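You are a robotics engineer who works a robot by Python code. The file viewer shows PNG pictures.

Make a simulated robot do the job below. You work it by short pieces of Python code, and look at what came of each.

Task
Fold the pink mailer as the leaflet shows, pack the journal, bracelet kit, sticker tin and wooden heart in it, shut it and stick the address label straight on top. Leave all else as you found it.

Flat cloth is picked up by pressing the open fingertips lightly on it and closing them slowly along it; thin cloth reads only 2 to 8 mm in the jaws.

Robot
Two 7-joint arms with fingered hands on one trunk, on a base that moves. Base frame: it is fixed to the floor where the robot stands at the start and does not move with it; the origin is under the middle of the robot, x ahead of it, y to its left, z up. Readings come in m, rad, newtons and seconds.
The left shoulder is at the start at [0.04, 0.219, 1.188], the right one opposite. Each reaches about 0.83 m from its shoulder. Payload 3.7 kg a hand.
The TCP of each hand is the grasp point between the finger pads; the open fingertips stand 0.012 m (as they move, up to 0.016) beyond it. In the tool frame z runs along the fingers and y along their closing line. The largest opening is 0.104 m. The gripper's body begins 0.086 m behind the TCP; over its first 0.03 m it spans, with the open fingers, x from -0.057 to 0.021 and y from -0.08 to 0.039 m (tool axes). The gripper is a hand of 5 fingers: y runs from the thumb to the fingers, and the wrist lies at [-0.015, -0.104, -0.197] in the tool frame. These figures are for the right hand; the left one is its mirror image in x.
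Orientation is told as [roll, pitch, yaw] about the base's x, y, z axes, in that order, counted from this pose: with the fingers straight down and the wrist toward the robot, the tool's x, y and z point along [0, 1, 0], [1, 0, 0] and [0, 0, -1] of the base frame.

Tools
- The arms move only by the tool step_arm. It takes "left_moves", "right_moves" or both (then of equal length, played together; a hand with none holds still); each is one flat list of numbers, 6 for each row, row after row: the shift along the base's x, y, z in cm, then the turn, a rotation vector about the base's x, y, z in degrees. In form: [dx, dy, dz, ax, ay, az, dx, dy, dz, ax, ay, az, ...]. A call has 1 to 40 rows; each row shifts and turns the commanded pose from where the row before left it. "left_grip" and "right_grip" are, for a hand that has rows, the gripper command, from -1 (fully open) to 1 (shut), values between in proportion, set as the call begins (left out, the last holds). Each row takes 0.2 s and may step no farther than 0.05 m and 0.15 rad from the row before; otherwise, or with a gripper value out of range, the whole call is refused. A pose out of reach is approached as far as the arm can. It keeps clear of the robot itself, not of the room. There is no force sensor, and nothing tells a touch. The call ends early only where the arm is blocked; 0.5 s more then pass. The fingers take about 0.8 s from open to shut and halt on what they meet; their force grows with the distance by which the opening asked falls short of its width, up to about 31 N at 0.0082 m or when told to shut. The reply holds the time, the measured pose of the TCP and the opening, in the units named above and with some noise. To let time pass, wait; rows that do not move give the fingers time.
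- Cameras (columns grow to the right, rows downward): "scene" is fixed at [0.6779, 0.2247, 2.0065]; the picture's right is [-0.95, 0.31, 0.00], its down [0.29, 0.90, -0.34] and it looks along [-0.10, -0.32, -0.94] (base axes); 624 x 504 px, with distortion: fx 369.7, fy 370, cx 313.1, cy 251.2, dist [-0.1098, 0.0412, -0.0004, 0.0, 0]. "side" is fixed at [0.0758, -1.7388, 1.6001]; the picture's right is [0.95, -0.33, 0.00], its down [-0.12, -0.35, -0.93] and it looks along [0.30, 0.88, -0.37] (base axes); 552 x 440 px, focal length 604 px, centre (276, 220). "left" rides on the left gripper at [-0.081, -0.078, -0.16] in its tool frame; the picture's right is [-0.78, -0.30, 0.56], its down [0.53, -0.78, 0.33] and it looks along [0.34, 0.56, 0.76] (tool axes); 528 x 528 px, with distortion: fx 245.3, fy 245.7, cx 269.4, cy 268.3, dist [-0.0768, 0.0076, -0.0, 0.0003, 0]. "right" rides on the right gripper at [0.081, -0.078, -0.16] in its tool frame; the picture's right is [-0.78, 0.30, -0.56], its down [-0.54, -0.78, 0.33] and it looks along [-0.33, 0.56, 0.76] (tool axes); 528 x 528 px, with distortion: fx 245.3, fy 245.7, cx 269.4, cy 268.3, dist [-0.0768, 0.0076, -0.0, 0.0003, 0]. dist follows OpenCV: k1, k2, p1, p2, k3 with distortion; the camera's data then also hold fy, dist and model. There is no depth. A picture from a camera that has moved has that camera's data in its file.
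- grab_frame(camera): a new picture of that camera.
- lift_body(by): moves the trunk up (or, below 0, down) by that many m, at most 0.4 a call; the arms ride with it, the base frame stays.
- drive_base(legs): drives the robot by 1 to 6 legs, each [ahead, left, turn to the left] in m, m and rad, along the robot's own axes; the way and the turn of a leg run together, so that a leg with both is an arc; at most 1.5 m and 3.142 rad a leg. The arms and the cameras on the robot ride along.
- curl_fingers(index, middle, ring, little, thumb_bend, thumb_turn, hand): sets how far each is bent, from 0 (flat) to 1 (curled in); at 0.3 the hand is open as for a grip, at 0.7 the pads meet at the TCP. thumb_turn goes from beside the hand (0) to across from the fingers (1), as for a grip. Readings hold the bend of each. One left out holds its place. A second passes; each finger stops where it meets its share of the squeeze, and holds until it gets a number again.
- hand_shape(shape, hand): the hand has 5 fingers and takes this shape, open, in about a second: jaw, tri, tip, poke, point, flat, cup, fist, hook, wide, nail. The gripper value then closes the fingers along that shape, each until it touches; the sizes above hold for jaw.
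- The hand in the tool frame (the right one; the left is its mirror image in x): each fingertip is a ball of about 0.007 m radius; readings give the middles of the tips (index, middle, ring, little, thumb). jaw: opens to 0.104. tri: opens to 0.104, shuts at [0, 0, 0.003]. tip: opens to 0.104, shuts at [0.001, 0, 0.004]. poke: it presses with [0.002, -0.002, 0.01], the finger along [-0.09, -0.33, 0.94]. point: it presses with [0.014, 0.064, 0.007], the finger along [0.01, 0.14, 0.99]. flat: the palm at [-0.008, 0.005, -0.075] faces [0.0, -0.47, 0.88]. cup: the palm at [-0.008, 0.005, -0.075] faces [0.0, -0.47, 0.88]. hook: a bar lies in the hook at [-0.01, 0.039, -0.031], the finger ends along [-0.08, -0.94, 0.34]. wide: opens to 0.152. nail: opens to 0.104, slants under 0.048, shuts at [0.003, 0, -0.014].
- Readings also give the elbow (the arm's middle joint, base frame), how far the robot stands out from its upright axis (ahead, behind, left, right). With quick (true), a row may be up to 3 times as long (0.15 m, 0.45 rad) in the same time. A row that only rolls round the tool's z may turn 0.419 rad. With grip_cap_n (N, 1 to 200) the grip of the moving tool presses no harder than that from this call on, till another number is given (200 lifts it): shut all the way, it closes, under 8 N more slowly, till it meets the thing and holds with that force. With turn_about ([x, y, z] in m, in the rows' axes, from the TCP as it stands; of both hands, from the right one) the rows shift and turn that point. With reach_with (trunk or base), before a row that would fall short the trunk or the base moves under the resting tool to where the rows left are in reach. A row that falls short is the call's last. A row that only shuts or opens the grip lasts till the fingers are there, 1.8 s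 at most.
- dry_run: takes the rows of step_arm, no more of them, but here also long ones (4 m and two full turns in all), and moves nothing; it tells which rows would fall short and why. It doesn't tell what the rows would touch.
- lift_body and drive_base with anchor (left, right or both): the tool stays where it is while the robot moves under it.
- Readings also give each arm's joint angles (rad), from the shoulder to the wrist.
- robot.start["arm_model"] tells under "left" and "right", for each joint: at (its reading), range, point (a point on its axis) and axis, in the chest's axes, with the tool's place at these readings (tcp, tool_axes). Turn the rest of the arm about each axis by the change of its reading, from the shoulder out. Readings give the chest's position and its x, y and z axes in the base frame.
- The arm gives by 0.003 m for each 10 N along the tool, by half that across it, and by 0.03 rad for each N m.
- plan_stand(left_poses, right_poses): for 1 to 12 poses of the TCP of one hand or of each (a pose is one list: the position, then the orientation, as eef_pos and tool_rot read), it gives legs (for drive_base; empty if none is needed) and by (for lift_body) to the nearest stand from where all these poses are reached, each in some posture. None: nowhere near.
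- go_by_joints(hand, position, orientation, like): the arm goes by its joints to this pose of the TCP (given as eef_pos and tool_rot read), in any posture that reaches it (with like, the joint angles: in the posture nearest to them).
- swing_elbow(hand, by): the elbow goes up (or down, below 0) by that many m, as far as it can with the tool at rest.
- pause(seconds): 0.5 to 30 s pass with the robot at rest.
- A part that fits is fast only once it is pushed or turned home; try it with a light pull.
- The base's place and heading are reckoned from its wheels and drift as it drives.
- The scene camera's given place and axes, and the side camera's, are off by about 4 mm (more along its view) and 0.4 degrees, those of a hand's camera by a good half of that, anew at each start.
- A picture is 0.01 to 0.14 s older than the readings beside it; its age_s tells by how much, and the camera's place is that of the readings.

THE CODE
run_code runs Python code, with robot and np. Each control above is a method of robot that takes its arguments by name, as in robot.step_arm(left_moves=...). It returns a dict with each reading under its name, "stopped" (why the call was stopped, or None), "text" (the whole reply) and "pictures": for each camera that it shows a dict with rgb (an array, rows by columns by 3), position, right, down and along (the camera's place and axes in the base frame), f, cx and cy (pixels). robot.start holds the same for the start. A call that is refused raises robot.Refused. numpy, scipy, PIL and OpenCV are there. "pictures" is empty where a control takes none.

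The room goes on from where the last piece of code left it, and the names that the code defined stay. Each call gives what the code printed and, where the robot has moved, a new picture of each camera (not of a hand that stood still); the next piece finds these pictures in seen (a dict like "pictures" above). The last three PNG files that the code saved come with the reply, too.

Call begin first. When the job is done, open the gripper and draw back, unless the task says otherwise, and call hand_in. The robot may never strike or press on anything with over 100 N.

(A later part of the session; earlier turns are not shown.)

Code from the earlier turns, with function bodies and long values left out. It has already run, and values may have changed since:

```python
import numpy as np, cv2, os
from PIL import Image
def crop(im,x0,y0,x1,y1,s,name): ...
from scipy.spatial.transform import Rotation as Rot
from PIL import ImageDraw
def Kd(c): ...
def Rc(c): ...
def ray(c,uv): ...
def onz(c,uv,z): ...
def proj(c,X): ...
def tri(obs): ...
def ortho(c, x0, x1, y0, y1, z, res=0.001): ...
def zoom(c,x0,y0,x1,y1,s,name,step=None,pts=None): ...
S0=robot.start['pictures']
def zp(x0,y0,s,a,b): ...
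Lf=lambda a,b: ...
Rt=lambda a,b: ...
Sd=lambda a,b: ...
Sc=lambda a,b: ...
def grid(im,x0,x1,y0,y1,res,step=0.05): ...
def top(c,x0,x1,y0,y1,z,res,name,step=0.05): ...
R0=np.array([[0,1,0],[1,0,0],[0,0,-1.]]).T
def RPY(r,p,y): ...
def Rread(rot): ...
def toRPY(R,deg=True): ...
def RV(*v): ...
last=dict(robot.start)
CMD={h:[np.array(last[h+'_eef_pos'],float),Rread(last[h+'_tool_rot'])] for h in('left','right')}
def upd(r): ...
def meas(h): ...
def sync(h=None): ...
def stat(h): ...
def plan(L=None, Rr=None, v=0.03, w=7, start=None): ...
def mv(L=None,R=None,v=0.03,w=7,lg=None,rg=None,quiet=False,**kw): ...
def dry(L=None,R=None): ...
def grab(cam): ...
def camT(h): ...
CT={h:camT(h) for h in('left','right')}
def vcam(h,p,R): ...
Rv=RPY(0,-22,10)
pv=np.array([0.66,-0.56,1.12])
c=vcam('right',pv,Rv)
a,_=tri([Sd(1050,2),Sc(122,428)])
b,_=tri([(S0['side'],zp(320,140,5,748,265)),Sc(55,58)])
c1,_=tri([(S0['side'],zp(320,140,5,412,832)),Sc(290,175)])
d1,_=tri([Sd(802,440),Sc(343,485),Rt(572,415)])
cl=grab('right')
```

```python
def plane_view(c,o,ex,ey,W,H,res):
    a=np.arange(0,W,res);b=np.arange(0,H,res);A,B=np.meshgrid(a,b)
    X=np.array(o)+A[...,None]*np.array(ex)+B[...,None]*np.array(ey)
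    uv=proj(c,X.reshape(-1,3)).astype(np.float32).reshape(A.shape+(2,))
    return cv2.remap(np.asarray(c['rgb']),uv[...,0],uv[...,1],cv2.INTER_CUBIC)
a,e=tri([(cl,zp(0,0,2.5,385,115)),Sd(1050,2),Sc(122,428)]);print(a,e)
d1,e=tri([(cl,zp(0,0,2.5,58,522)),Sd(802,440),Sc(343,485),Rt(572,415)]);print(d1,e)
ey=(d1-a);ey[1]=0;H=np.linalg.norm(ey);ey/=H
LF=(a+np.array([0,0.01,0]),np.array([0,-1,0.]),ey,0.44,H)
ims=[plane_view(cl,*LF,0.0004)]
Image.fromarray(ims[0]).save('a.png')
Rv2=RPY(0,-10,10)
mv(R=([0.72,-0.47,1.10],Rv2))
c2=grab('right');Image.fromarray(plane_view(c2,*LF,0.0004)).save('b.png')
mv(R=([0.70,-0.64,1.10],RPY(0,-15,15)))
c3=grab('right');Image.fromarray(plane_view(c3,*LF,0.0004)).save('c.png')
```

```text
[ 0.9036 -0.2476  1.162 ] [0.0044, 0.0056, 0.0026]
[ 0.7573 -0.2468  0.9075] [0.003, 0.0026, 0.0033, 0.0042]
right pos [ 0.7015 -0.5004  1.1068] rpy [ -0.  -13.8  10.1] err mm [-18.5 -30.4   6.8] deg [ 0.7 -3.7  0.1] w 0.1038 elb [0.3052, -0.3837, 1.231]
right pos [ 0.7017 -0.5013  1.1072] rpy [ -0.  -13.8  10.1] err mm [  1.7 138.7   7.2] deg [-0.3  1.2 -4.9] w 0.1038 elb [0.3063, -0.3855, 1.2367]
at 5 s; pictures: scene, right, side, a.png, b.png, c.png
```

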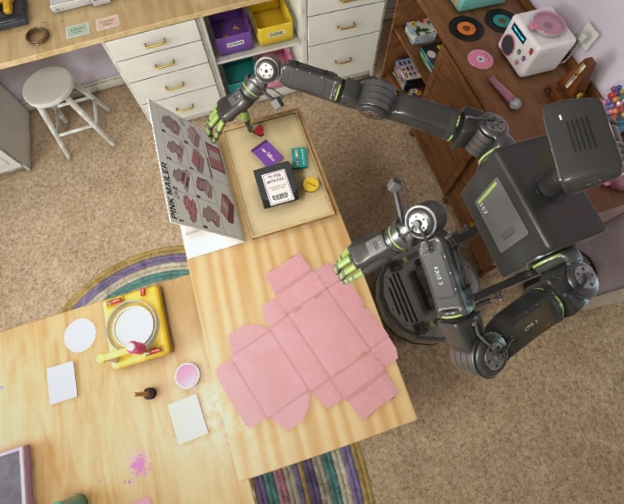

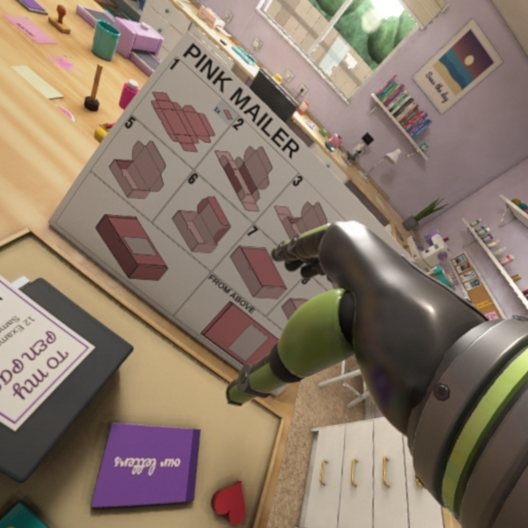

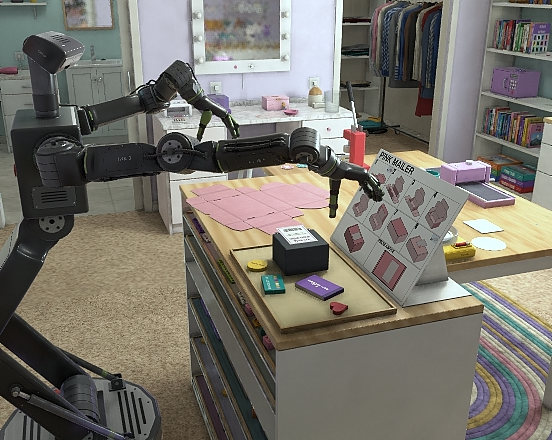

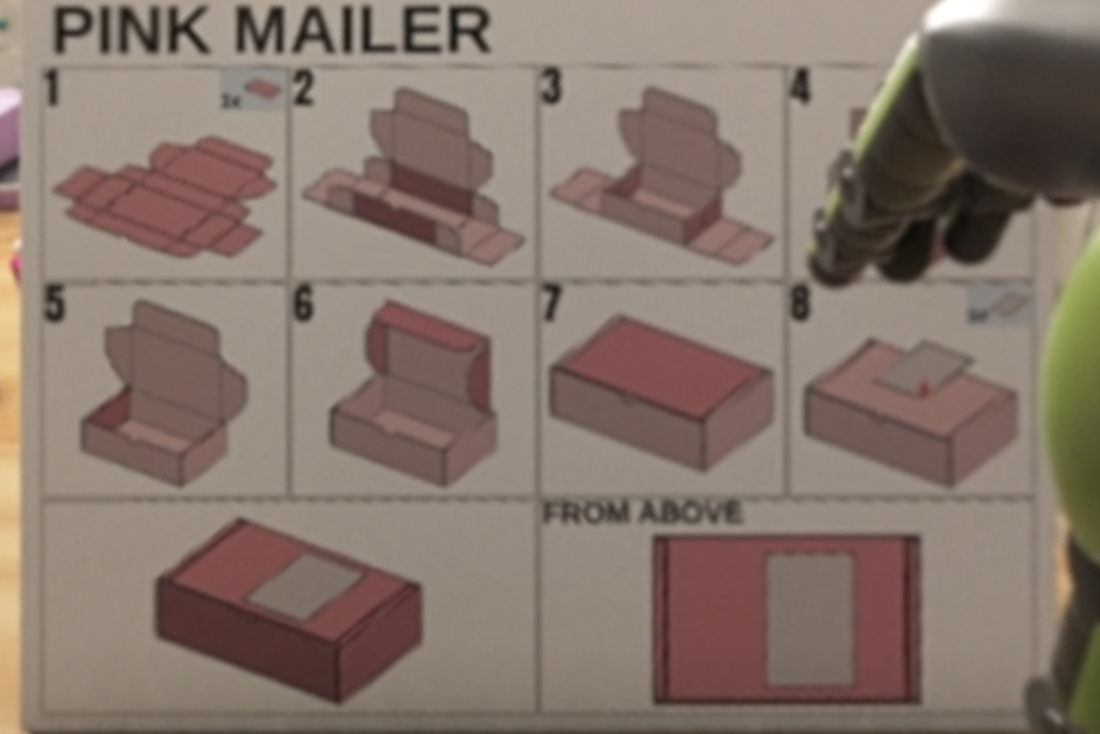

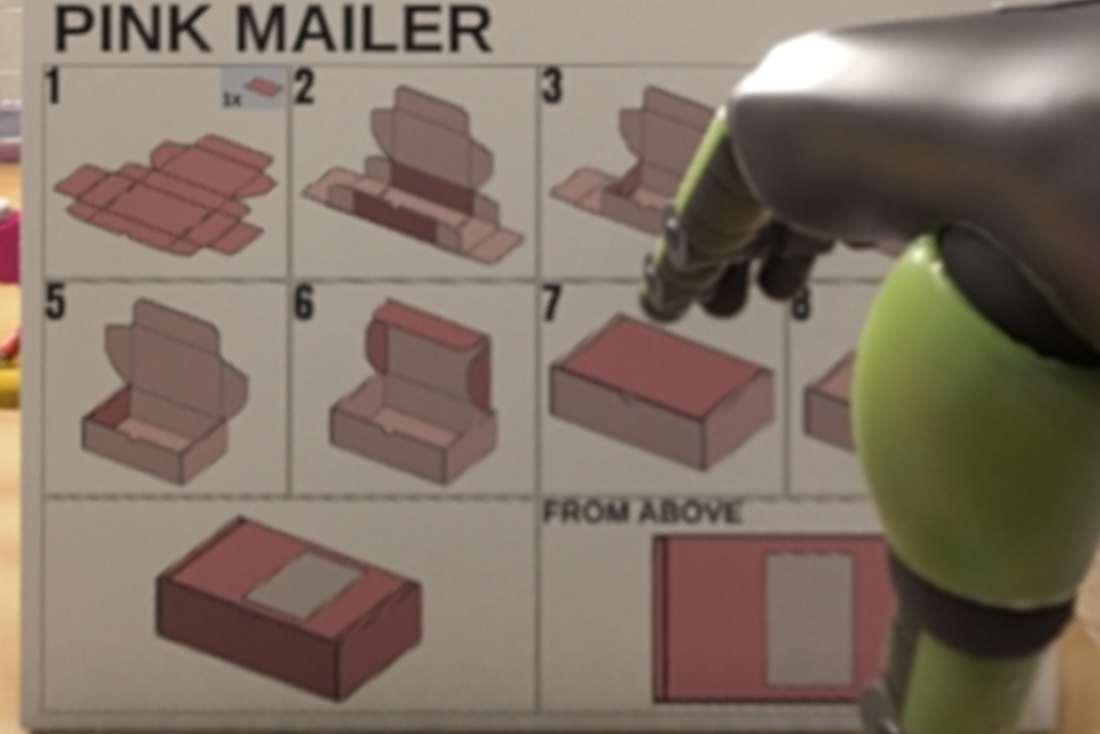

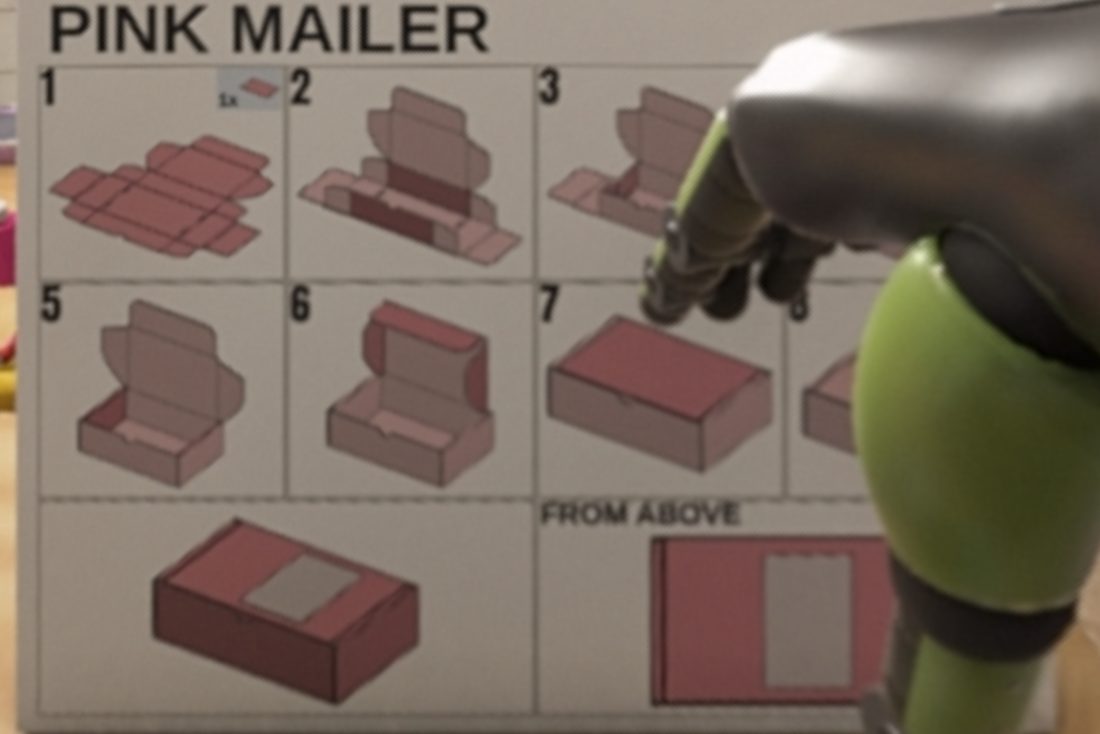

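```python
sync()
r=upd(robot.step_arm(right_moves=[-2,0,1,0,0,0]*3))
print(r['text'])
sync()
rows=[2,0,-1,0,0,0]*8
r=robot.dry_run(right_moves=rows);print(r['text']); print([k for k in r])
```

```text
t: 6.5
left_eef_pos: [0.4889, -0.0005, 1.1618]
left_tool_rot: [0.001, 0.004, -0.001]
left_grip_width: 0.1037
left_shape: jaw
left_bend: [0.3, 0.3, 0.3, 0.3, 0.3, 0.97]
left_fingertips: [[-0.0056, 0.0576, 0.0033], [0.011, 0.06, 0.0039], [0.0288, 0.0604, 0.0005], [0.0429, 0.0565, -0.0191], [-0.0002, -0.0589, 0.0017]]
left_joint angles: [1.747, 0.262, -1.196, 1.689, 1.133, -1.841, 1.281]
left_elbow: [0.3463, 0.284, 1.2432]
right_eef_pos: [0.6408, -0.5001, 1.1359]
right_tool_rot: [0.0, -0.24, 0.175]
right_grip_width: 0.1038
right_shape: jaw
right_bend: [0.3, 0.3, 0.3, 0.3, 0.3, 0.97]
right_fingertips: [[0.0063, 0.0584, 0.003], [-0.0114, 0.0586, 0.0038], [-0.0283, 0.0585, 0.0001], [-0.043, 0.0574, -0.0192], [0.0003, -0.0584, 0.0025]]
right_joint angles: [1.326, 0.792, -0.29, 0.899, 0.99, -1.395, -0.436]
right_elbow: [0.2676, -0.4432, 1.149]
right joints allow a turn about the tool's z of: [1.92, -0.349]
trunk travel left (down, up): [-0.425, 0.046]
robot x, y, heading: [0.0026, 0.0004, -0.003]
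stands out: [0.713, 0.328, 0.347, 0.591]
chest position: [0.0039, -0.0027, 1.1827]
chest axes: [[1.0, 0.0, -0.0032], [0.0, 1.0, 0.0018], [0.0032, -0.0018, 1.0]]
right hand would fall short: row 4, 5, 6, 7, 8 (row 4: the arm is stretched; short by 0.022 m and 0.0 rad; no clear posture reaches the last pose from here; it does with the base 0.2 m ahead and 0.0 to the left; with reach_with the robot looks for a place from which the rows are in reach)
right fingertips at the last pose, as now bent (base frame): [[0.853, -0.483, 1.069], [0.857, -0.5, 1.068], [0.859, -0.517, 1.072], [0.855, -0.532, 1.09], [0.742, -0.509, 1.042]]
['stopped', 'text', 'right hand would fall short', 'right fingertips at the last pose, as now bent (base frame)', 'pictures']
at 6 s; pictures: scene, right, side
```

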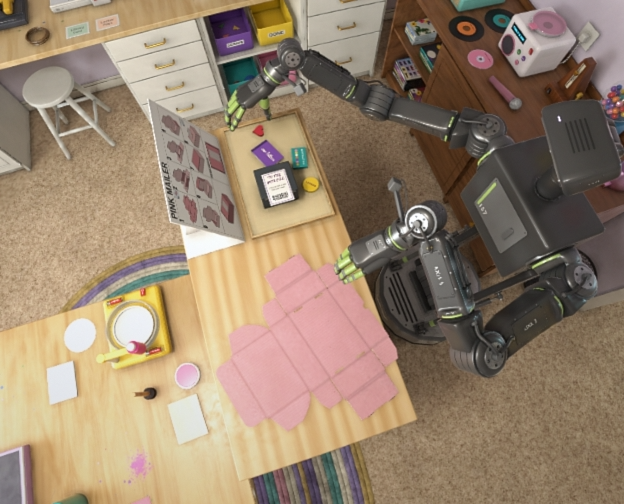

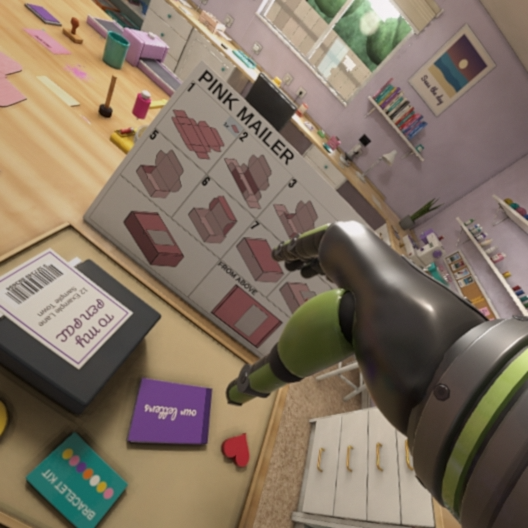

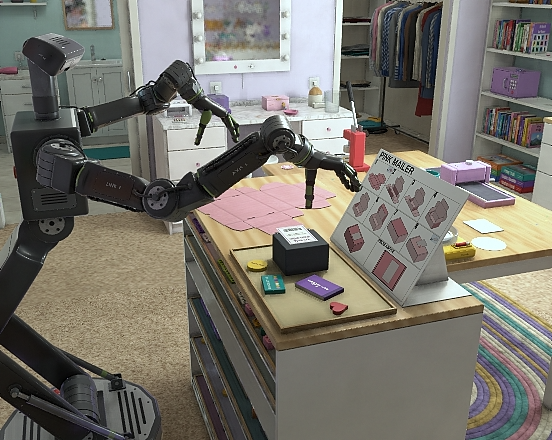

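```python
AM=robot.start['arm_model']
def fk(h,q,chest=None):
    m=AM[h];R=np.eye(3);t=np.zeros(3);pts=[];axs=[]
    for i in range(7):
        p=np.array(m['point'][i]);a=np.array(m['axis'][i]);a=a/np.linalg.norm(a)
        pts.append(R@p+t);axs.append(R@a)
        Ri=Rot.from_rotvec(a*(q[i]-m['at'][i])).as_matrix()
        t=t+R@(p-Ri@p);R=R@Ri
    c=np.array(last['chest position'] if chest is None else chest[0]);A=np.array(last['chest axes']).T if chest is None else chest[1]
    P=A@(R@np.array(m['tcp'])+t)+c;RR=A@R@np.array(m['tool_axes']).T
    return P,RR,np.array(pts)@A.T+c,np.array(axs)@A.T
from scipy.optimize import least_squares
def ik(h,p,R,q0=None,chest=None,reg=0.002):
    lo,hi=np.array(AM[h]['range']).T
    q0=np.clip(np.array(last[h+'_joint angles'] if q0 is None else q0,float),lo+.03,hi-.03)
    def f(q):
        P,RR,_,_=fk(h,q,chest)
        return np.r_[(P-p),0.2*Rot.from_matrix(RR@R.T).as_rotvec(),reg*(q-q0)]
    s=least_squares(f,q0,bounds=(lo+.02,hi-.02),max_nfev=60)
    return s.x,np.linalg.norm(f(s.x)[:6])
for h in('left','right'):
    P,RR,pts,ax=fk(h,last[h+'_joint angles']);print(P,meas(h)[0]);print(pts)
    print('tool frame pts',(pts-P)@RR, ax@RR)
def short(r): return [k+': '+str(r[k]) for k in r if 'short' in k]
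def mv(L=None,R=None,v=0.03,w=7,lg=None,rg=None,quiet=False,check=True,**kw):
    rows,cur=plan(L,R,v,w);n=len(next(iter(rows.values())))
    for s in range(0,n,40):
        a={h+'_moves':[float(x) for r in rows[h][s:s+40] for x in r] for h in rows}
        if check:
            d=robot.dry_run(**a)
            if short(d):
                print('DRY',short(d))
                if s>0:
                    for h in rows: sync(h)
                raise RuntimeError('would fall short')
        if s==0:
            if lg is not None:a['left_grip']=lg
            if rg is not None:a['right_grip']=rg
        r=upd(robot.step_arm(**a,**kw))
        ex=[l for l in r['text'].split('\n') if not l.startswith(('t:','left_','right_','trunk','robot x','stands','chest','left joints allow','right joints allow'))]
        if ex: print('NOTE',ex)
        if r['stopped'] or short(r):
            print('STOPPED',r['stopped'],short(r))
            for h in rows: sync(h);stat(h)
            raise RuntimeError('stopped')
    for h in rows:
        CMD[h]=cur[h]
        if not quiet: stat(h)
    return r
mv(R=([0.50,-0.35,1.14],RPY(0,0,20)))
mv(L=([0.56,0.22,1.12],RPY(0,10,-10)))
cb=grab('left');top(cb,0.38,0.98,-0.2,0.45,0.9015,0.0005,'a.png')
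```

```text
[0.4879 0.0004 1.1628] [ 0.4889 -0.0005  1.1618]
[[0.0415 0.1502 1.1833]
 [0.0415 0.2187 1.1832]
 [0.132  0.2433 1.1992]
 [0.3467 0.2828 1.2446]
 [0.3716 0.1993 1.2845]
 [0.3836 0.0156 1.3601]
 [0.4167 0.0155 1.3162]]
tool frame pts [[ 0.15   -0.4463 -0.0202]
 [ 0.2185 -0.4463 -0.0202]
 [ 0.243  -0.3557 -0.0364]
 [ 0.2823 -0.1411 -0.0819]
 [ 0.1988 -0.1163 -0.1218]
 [ 0.015  -0.1045 -0.1972]
 [ 0.015  -0.0713 -0.1533]] [[-1.     -0.0005  0.001 ]
 [-0.0008 -0.175  -0.9846]
 [-0.2582 -0.9511  0.1693]
 [-0.3528  0.256   0.9   ]
 [ 0.9235 -0.0593  0.3789]
 [-0.2857 -0.7653  0.5768]
 [ 0.     -0.6018 -0.7986]]
[ 0.6381 -0.498   1.137 ] [ 0.6408 -0.5001  1.1359]
[[ 0.0415 -0.1511  1.1832]
 [ 0.0415 -0.2196  1.1833]
 [ 0.1063 -0.2873  1.167 ]
 [ 0.2663 -0.4413  1.1466]
 [ 0.3428 -0.4817  1.1876]
 [ 0.4944 -0.5386  1.3035]
 [ 0.5364 -0.5312  1.2688]]
tool frame pts [[ 0.4463 -0.4998 -0.1714]
 [ 0.3789 -0.5116 -0.1743]
 [ 0.3009 -0.465  -0.146 ]
 [ 0.1212 -0.3434 -0.0948]
 [ 0.0679 -0.2674 -0.1181]
 [-0.0149 -0.1044 -0.1973]
 [-0.0149 -0.0713 -0.1534]] [[-0.9844 -0.1709 -0.0412]
 [ 0.0438 -0.465   0.8843]
 [-0.8203  0.4885  0.2975]
 [-0.5591 -0.5746 -0.5978]
 [-0.4158  0.818  -0.3975]
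 [-0.9065 -0.3373  0.2541]
 [ 0.0001  0.6018  0.7987]]
right pos [ 0.4973 -0.3503  1.1415] rpy [-0.2 -0.1 20.2] err mm [-2.7 -0.3  1.5] deg [-0.1 -0.1  0.2] w 0.1038 elb [0.2153, -0.4759, 1.1249]
left pos [0.5595 0.2196 1.1211] rpy [ 0.1 10.  -9.8] err mm [-0.5 -0.4  1.1] deg [ 0.1 -0.   0.2] w 0.1037 elb [0.2884, 0.4199, 1.2142]
at 12 s; pictures: scene, right, left, side, a.png
```

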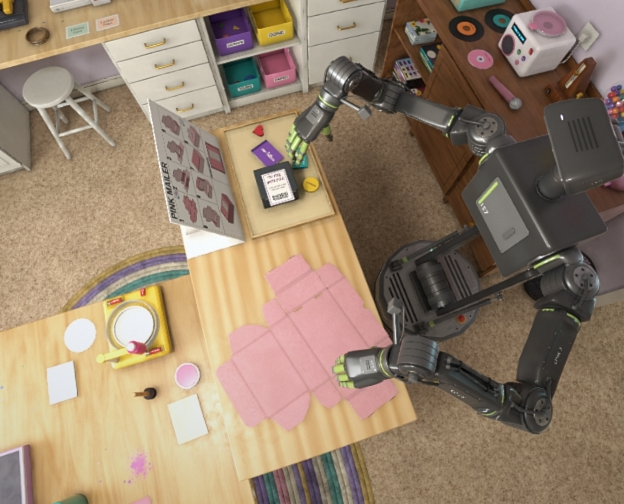

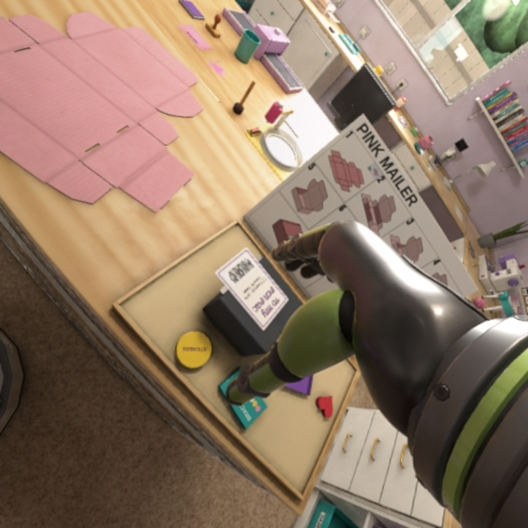

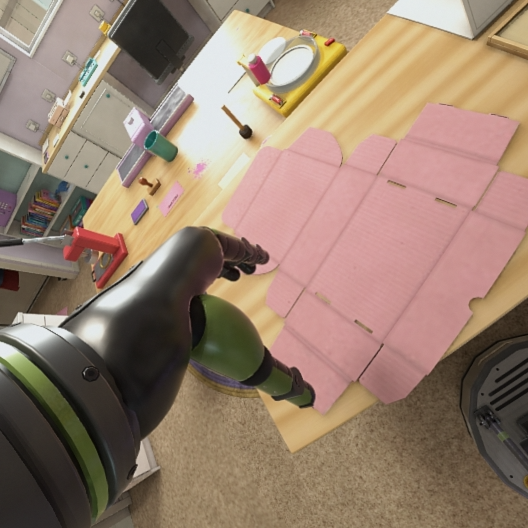

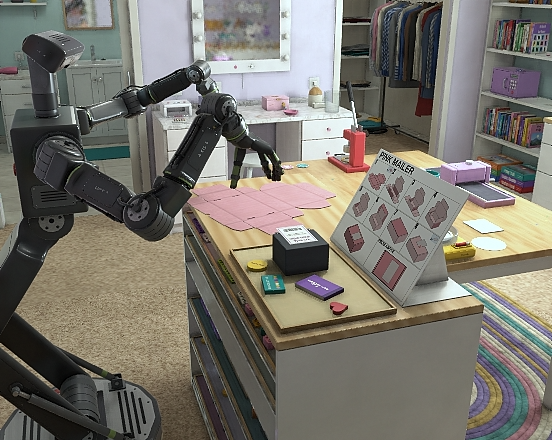

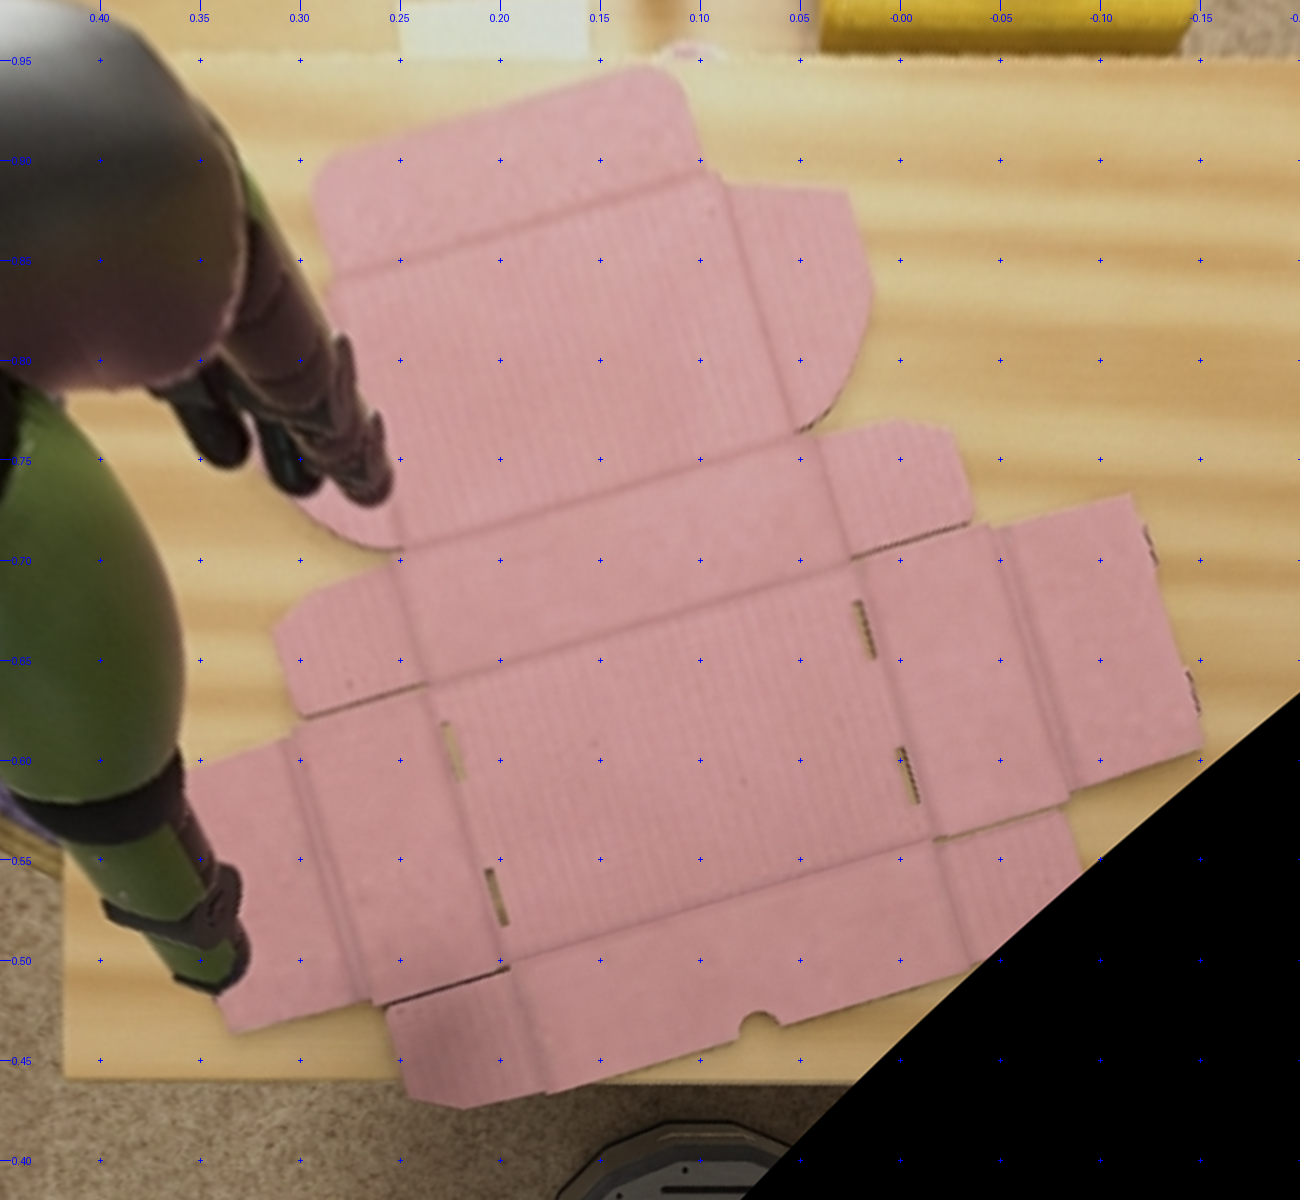

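```python
def topb(c,B,u0,u1,v0,v1,z,res,name=None,step=0.02):
    x,y,a=B;a=np.radians(a);eu=np.array([np.cos(a),np.sin(a),0]);ev=np.array([-np.sin(a),np.cos(a),0])
    o=np.array([x,y,z])+u1*eu+v1*ev
    im=grid(plane_view(c,o,-ev,-eu,v1-v0,u1-u0,res),u0,u1,v0,v1,res,step)
    if name: im.save(name)
    return im
B=[0.599,0.110,16.3]
topb(cb,B,-0.15,0.10,-0.28,0.02,0.9015,0.00025,'a.png');
topb(cb,B,-0.15,0.10,-0.02,0.28,0.9015,0.00025,'b.png');
topb(cb,B,0.06,0.35,-0.19,0.19,0.9015,0.0003,'c.png');
```

```text
at 12 s; pictures: a.png, b.png, c.png
```

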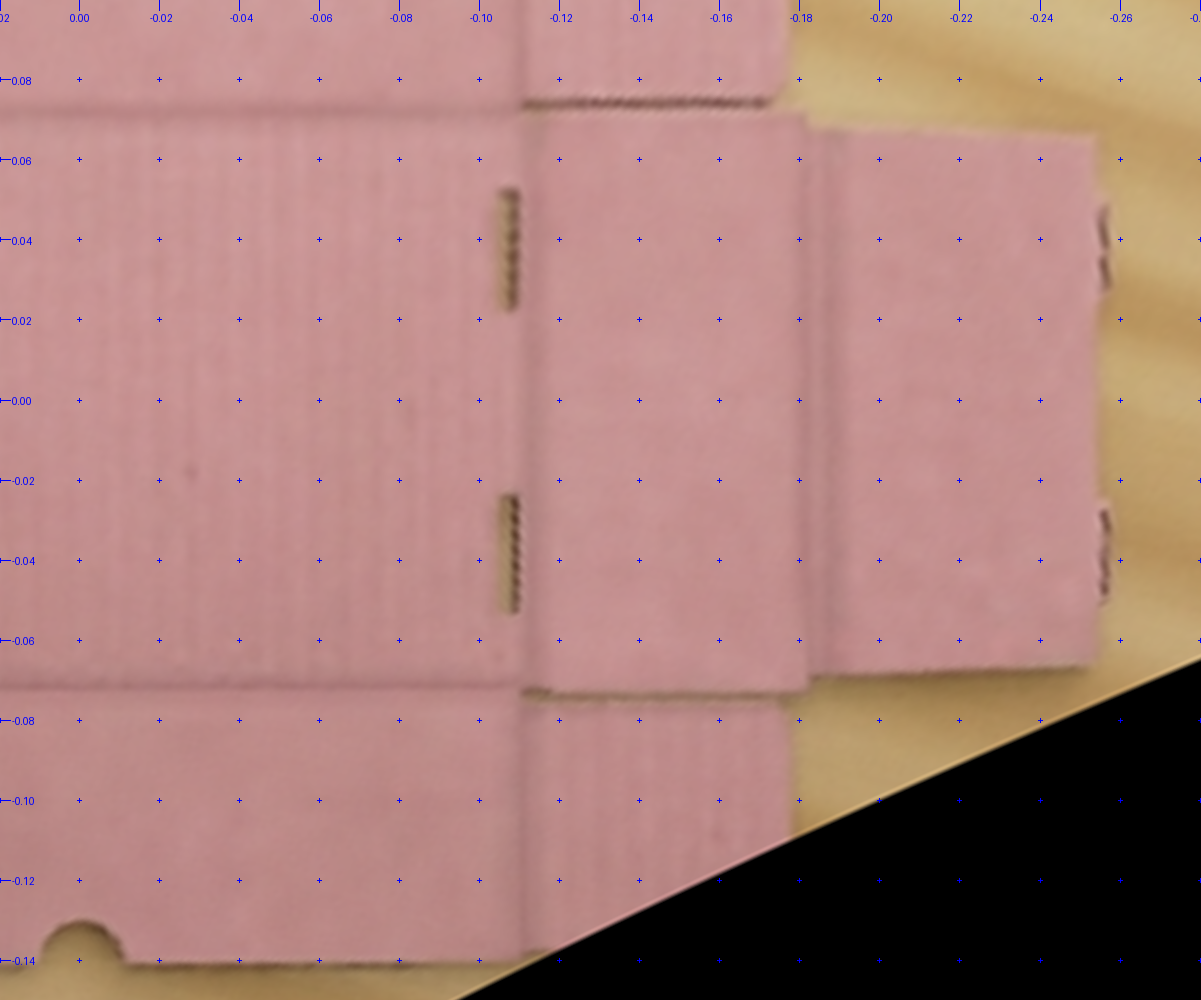

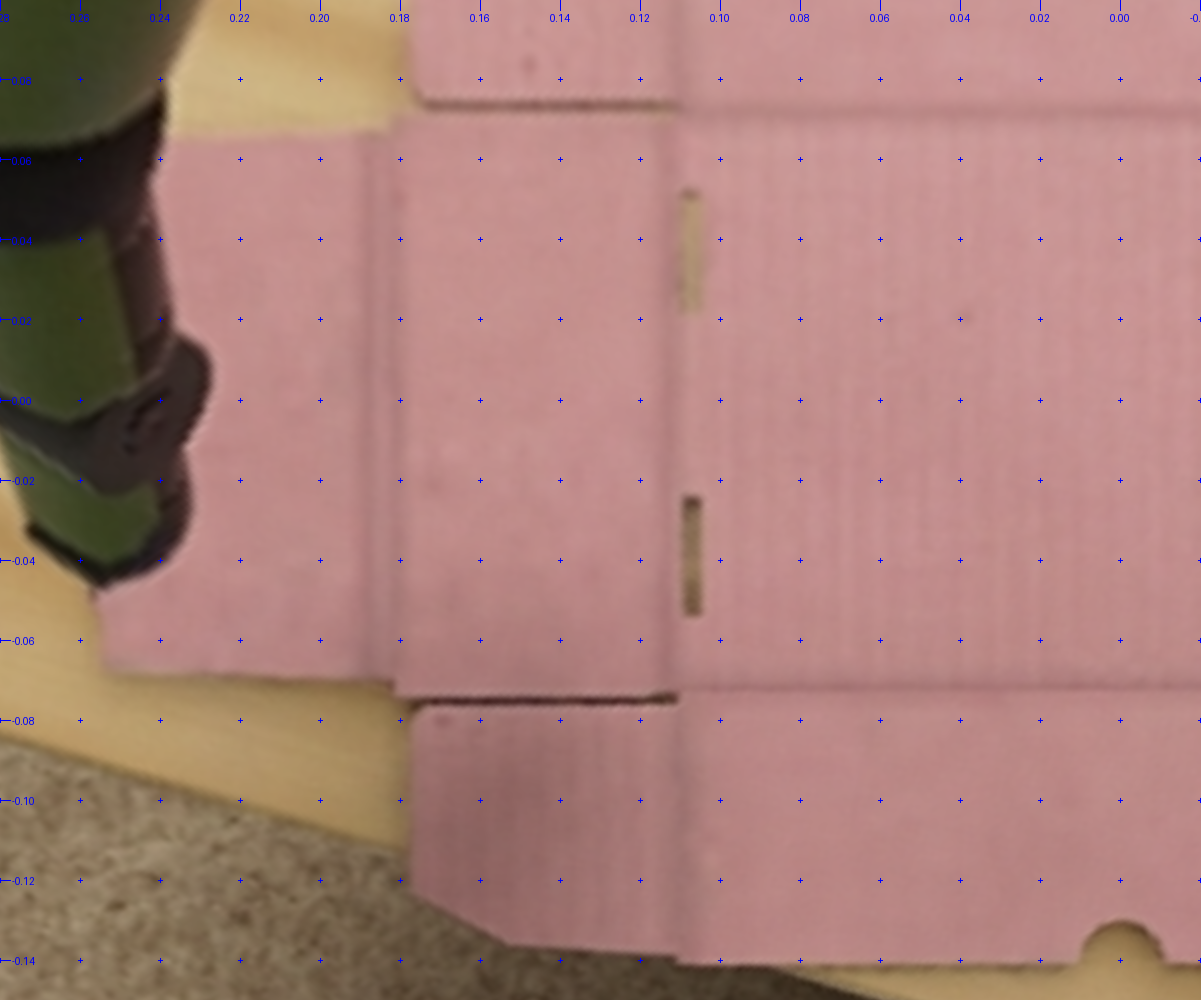

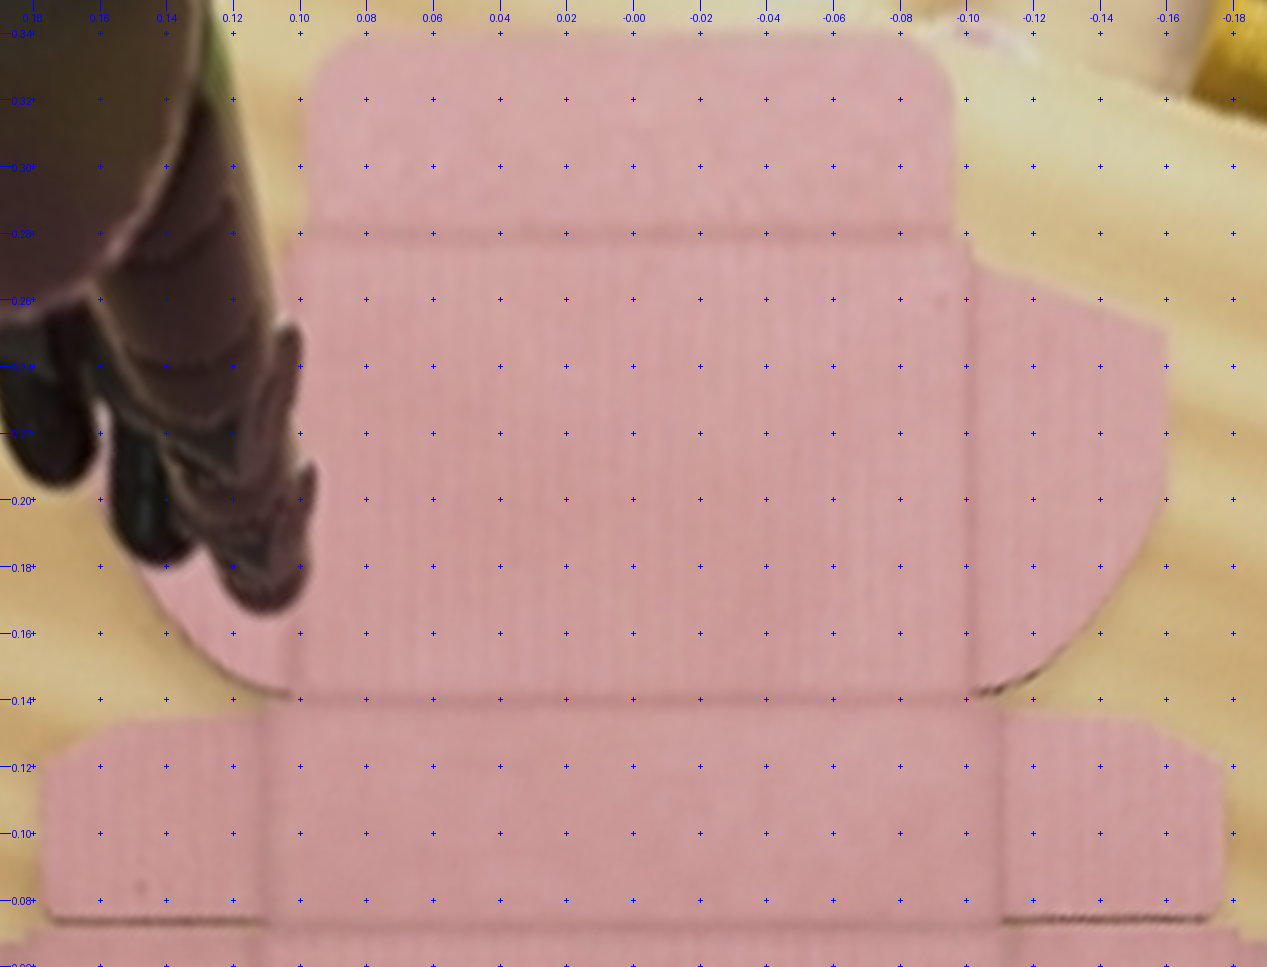

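```python
def TR(yaw,pitch=0,roll=0):  # yaw, then tool pitched (neg = fingers up/forward), roll about forward axis
    return RV(0,0,yaw)@RV(0,pitch,0)@RV(roll,0,0)@R0
pl=np.array([0.55,0.05,1.07]);Rl=TR(-85,-35)
pr=np.array([0.46,-0.12,1.07])
c=vcam('left',pl,Rl);print(c['position'],proj(c,[pr,pr+[-0.1,0,0.2],pr+[0.1,0,0]]))
mv(L=[([0.56,0.15,1.12],TR(-50,-20)),(pl,Rl)],R=[None,(pr,TR(0))])
HS={}
def tool_view(c,h,x=0.0,res=0.0004,y0=-0.13,y1=0.13,z0=-0.2,z1=0.04):
    p,R=meas(h);o=p+R@np.array([x,y0,z0])
    im=Image.fromarray(plane_view(c,o,R[:,1],R[:,2],y1-y0,z1-z0,res));d=ImageDraw.Draw(im)
    for y in np.arange(np.ceil(y0/.02)*.02,y1,.02):
        d.text(((y-y0)/res-10,0),'%.2f'%y,fill=(0,0,255))
        for z in np.arange(np.ceil(z0/.02)*.02,z1,.02):
            a,b=(y-y0)/res,(z-z0)/res;d.line([(a-2,b),(a+2,b)],fill=(0,0,255));d.line([(a,b-2),(a,b+2)],fill=(0,0,255))
    for z in np.arange(np.ceil(z0/.02)*.02,z1,.02): d.text((0,(z-z0)/res-5),'%.2f'%z,fill=(0,0,255))
    for t in last[h+'_fingertips']:
        a,b=(t[1]-y0)/res,(t[2]-z0)/res;d.ellipse([a-2,b-2,a+2,b+2],fill=(255,0,0))
    return im
c=grab('left');tool_view(c,'right',0.005,0.00025).save('a.png')
```

```text
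[0.4568 0.1988 1.1567] [[348.6761 193.7676]
 [323.165  -38.687 ]
 [285.3582 237.2055]]
left pos [0.5496 0.0507 1.0708] rpy [  0.  -35.4 -85. ] err mm [-0.4  0.7  0.8] deg [-0.4 -0.   0. ] w 0.1036 elb [0.2962, 0.3794, 1.083]
right pos [ 0.4588 -0.1192  1.0718] rpy [-0.3 -0.1  0.1] err mm [-1.2  0.8  1.8] deg [-0.3 -0.1  0.1] w 0.1038 elb [0.3017, -0.4022, 1.1629]
at 16 s; pictures: scene, right, left, side, a.png
```

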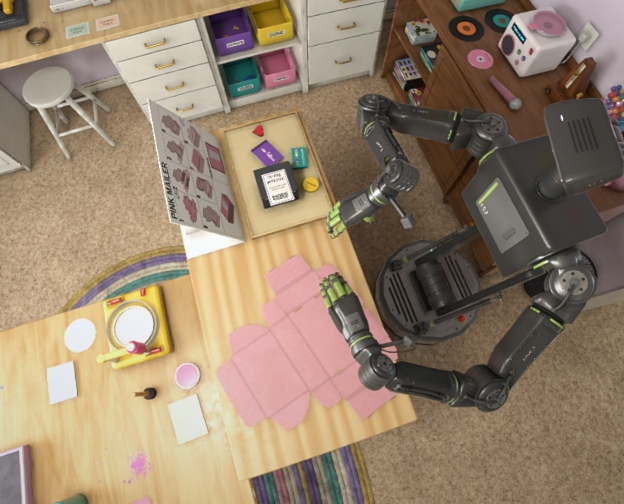

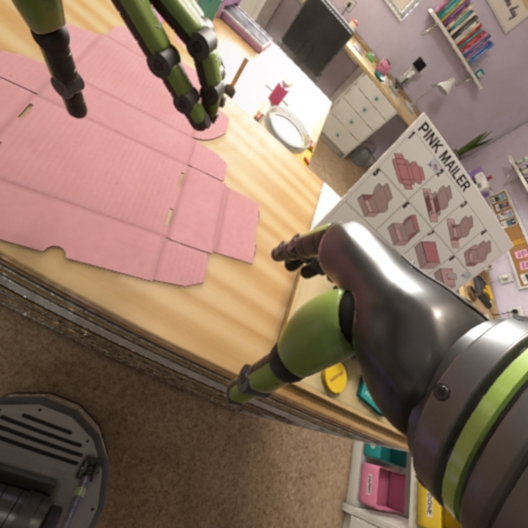

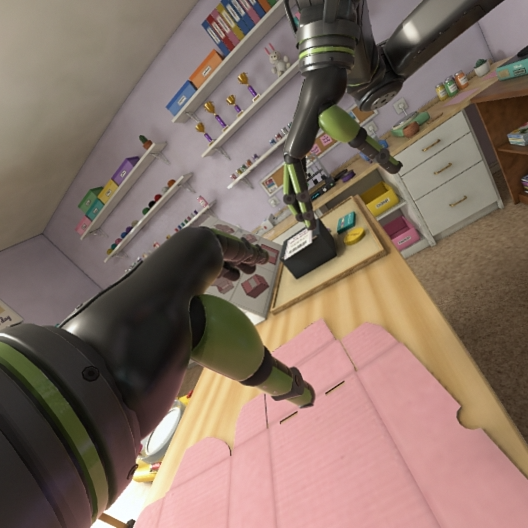

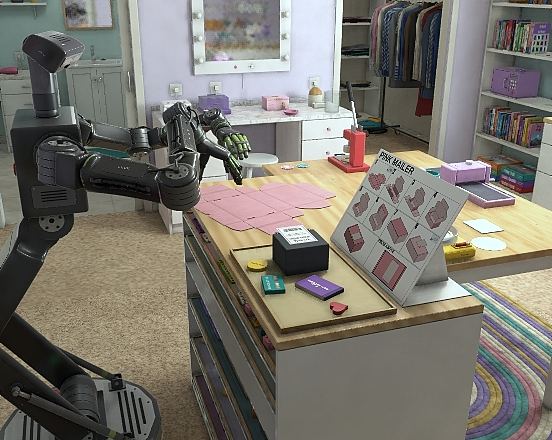

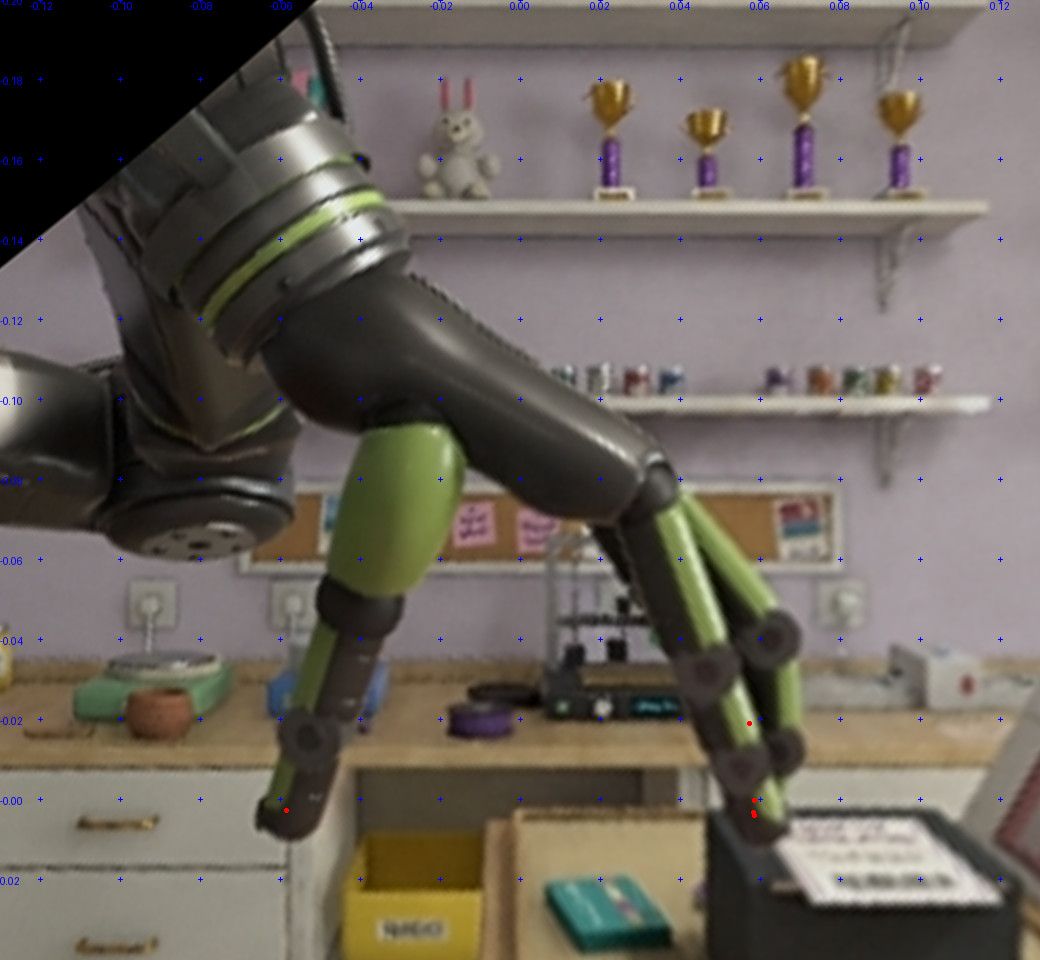

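```python
def shape(h,s):
    r=upd(robot.hand_shape(shape=s,hand=h));return r
def grip(h,g,n=1,**kw):
    r=upd(robot.step_arm(**{h+'_moves':[0]*6*n,h+'_grip':g},**kw));return r
def curl(h,**kw):
    r=upd(robot.curl_fingers(hand=h,**kw));return r
def tips(h):
    p,R=meas(h);return np.array(last[h+'_fingertips'])@R.T+p
def rec(name):
    c=grab('left');im=tool_view(c,'right',0.005,0.0005,-0.11,0.13,-0.14,0.03);ImageDraw.Draw(im).text((40,20),name,fill=(255,0,0))
    HS[name]=(im,last['right_bend'],last['right_fingertips'],last['right_grip_width'])
    print(name,last['right_bend'],last['right_fingertips'],last['right_grip_width'])
def sheet(ims,n,name):
    w=max(i.size[0] for i in ims);h=max(i.size[1] for i in ims);m=(len(ims)+n-1)//n
    S=Image.new('RGB',(w*n,h*m))
    for k,i in enumerate(ims): S.paste(i,((k%n)*w,(k//n)*h))
    S.save(name)
grip('right',0);rec('jaw0');grip('right',1);rec('jaw1')
shape('right','nail');rec('nail-1');grip('right',0.2);rec('nail.2');grip('right',0.6);rec('nail.6');grip('right',1);rec('nail1')
for s in['point','poke','flat','wide','hook','tip']:
    shape('right',s);rec(s)
grip('right',1);rec('tip1')
shape('right','fist');rec('fist')
shape('right','jaw')
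k=list(HS)
sheet([HS[x][0] for x in k[:6]],3,'a.png');sheet([HS[x][0] for x in k[6:]],3,'b.png')
```

```text
jaw0 [0.5, 0.5, 0.5, 0.5, 0.51, 1.0] [[0.0055, 0.0329, 0.0043], [-0.0111, 0.0328, 0.004], [-0.0273, 0.0339, 0.0001], [-0.043, 0.0357, -0.0121], [0.0004, -0.0339, 0.0031]] 0.0517
jaw1 [0.7, 0.71, 0.71, 0.71, 0.71, 1.0] [[0.0099, 0.003, 0.0043], [-0.0114, 0.0023, 0.0033], [-0.0272, 0.0041, 0.0021], [-0.0431, 0.0058, -0.0116], [-0.0004, -0.0009, 0.0001]] 0.0001
nail-1 [0.33, 0.91, 0.93, 0.94, 0.33, 0.99] [[-0.0006, 0.0537, 0.004], [-0.0086, -0.0053, -0.0431], [-0.0245, -0.0092, -0.0507], [-0.0362, -0.0095, -0.0588], [-0.0004, -0.0546, 0.003]] 0.0948
nail.2 [0.65, 0.93, 0.95, 0.96, 0.42, 1.0] [[0.0008, 0.027, -0.0144], [-0.0086, -0.0041, -0.0472], [-0.0254, -0.0065, -0.0558], [-0.0356, -0.0093, -0.0614], [0.0008, -0.0264, -0.015]] 0.0407
nail.6 [0.72, 0.93, 0.95, 0.96, 0.5, 1.0] [[0.0035, 0.0189, -0.0143], [-0.0086, -0.0041, -0.0472], [-0.0254, -0.0065, -0.0558], [-0.0374, -0.0087, -0.0614], [0.0014, -0.018, -0.0148]] 0.0213
nail1 [0.76, 0.93, 0.95, 0.96, 0.51, 1.0] [[0.0037, 0.0054, -0.0126], [-0.0086, -0.0041, -0.0472], [-0.025, -0.007, -0.0552], [-0.0374, -0.0087, -0.0614], [0.0019, -0.0069, -0.0148]] 0.0001
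point [0.26, 0.98, 0.97, 0.97, 1.0, 0.58] [[0.0137, 0.065, -0.0022], [-0.0101, -0.0077, -0.0549], [-0.0249, -0.0113, -0.0585], [-0.0374, -0.0101, -0.0622], [0.0188, 0.0322, -0.026]] 0.0001
poke [0.66, 0.91, 0.92, 0.93, 1.0, 0.95] [[0.0009, 0.006, 0.0053], [-0.0087, -0.004, -0.0453], [-0.0249, -0.0071, -0.0495], [-0.0369, -0.008, -0.0571], [0.0097, 0.0, -0.0404]] 0.0001
flat [0.01, 0.02, 0.07, 0.16, 0.33, 0.13] [[0.0102, 0.0952, -0.0225], [-0.0113, 0.104, -0.0165], [-0.0326, 0.0895, -0.0171], [-0.056, 0.066, -0.0267], [0.0442, 0.0553, -0.0471]] 0.0001
wide [0.14, 0.14, 0.12, 0.0, 0.03, 0.78] [[0.0062, 0.0829, -0.0156], [-0.0109, 0.0861, -0.0135], [-0.0274, 0.0844, -0.0167], [-0.047, 0.0774, -0.0378], [0.01, -0.0759, -0.0087]] 0.1273
hook [0.58, 0.51, 0.55, 0.61, 0.34, 0.2] [[0.008, 0.0342, -0.0158], [-0.0103, 0.0396, -0.01], [-0.0277, 0.0331, -0.0149], [-0.0475, 0.0263, -0.027], [0.0493, 0.0507, -0.0418]] 0.0399
tip [0.32, 0.9, 0.92, 0.94, 0.33, 0.93] [[0.0011, 0.0584, 0.0027], [-0.0096, -0.0019, -0.0414], [-0.0251, -0.0061, -0.0513], [-0.0387, -0.0074, -0.0591], [0.0079, -0.0544, 0.0038]] 0.0926
tip1 [0.69, 0.93, 0.95, 0.96, 0.7, 1.0] [[0.0015, 0.0055, 0.0041], [-0.0094, -0.0036, -0.0468], [-0.025, -0.0065, -0.0548], [-0.0355, -0.0077, -0.062], [0.0, -0.006, 0.0032]] 0.0
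fist [0.99, 0.99, 0.97, 0.95, 0.91, 0.63] [[0.006, -0.0063, -0.0561], [-0.01, -0.0077, -0.0545], [-0.0248, -0.0096, -0.0581], [-0.0372, -0.0102, -0.0596], [0.021, 0.0207, -0.019]] 0.0
at 41 s; pictures: scene, right, side, a.png, b.png
```

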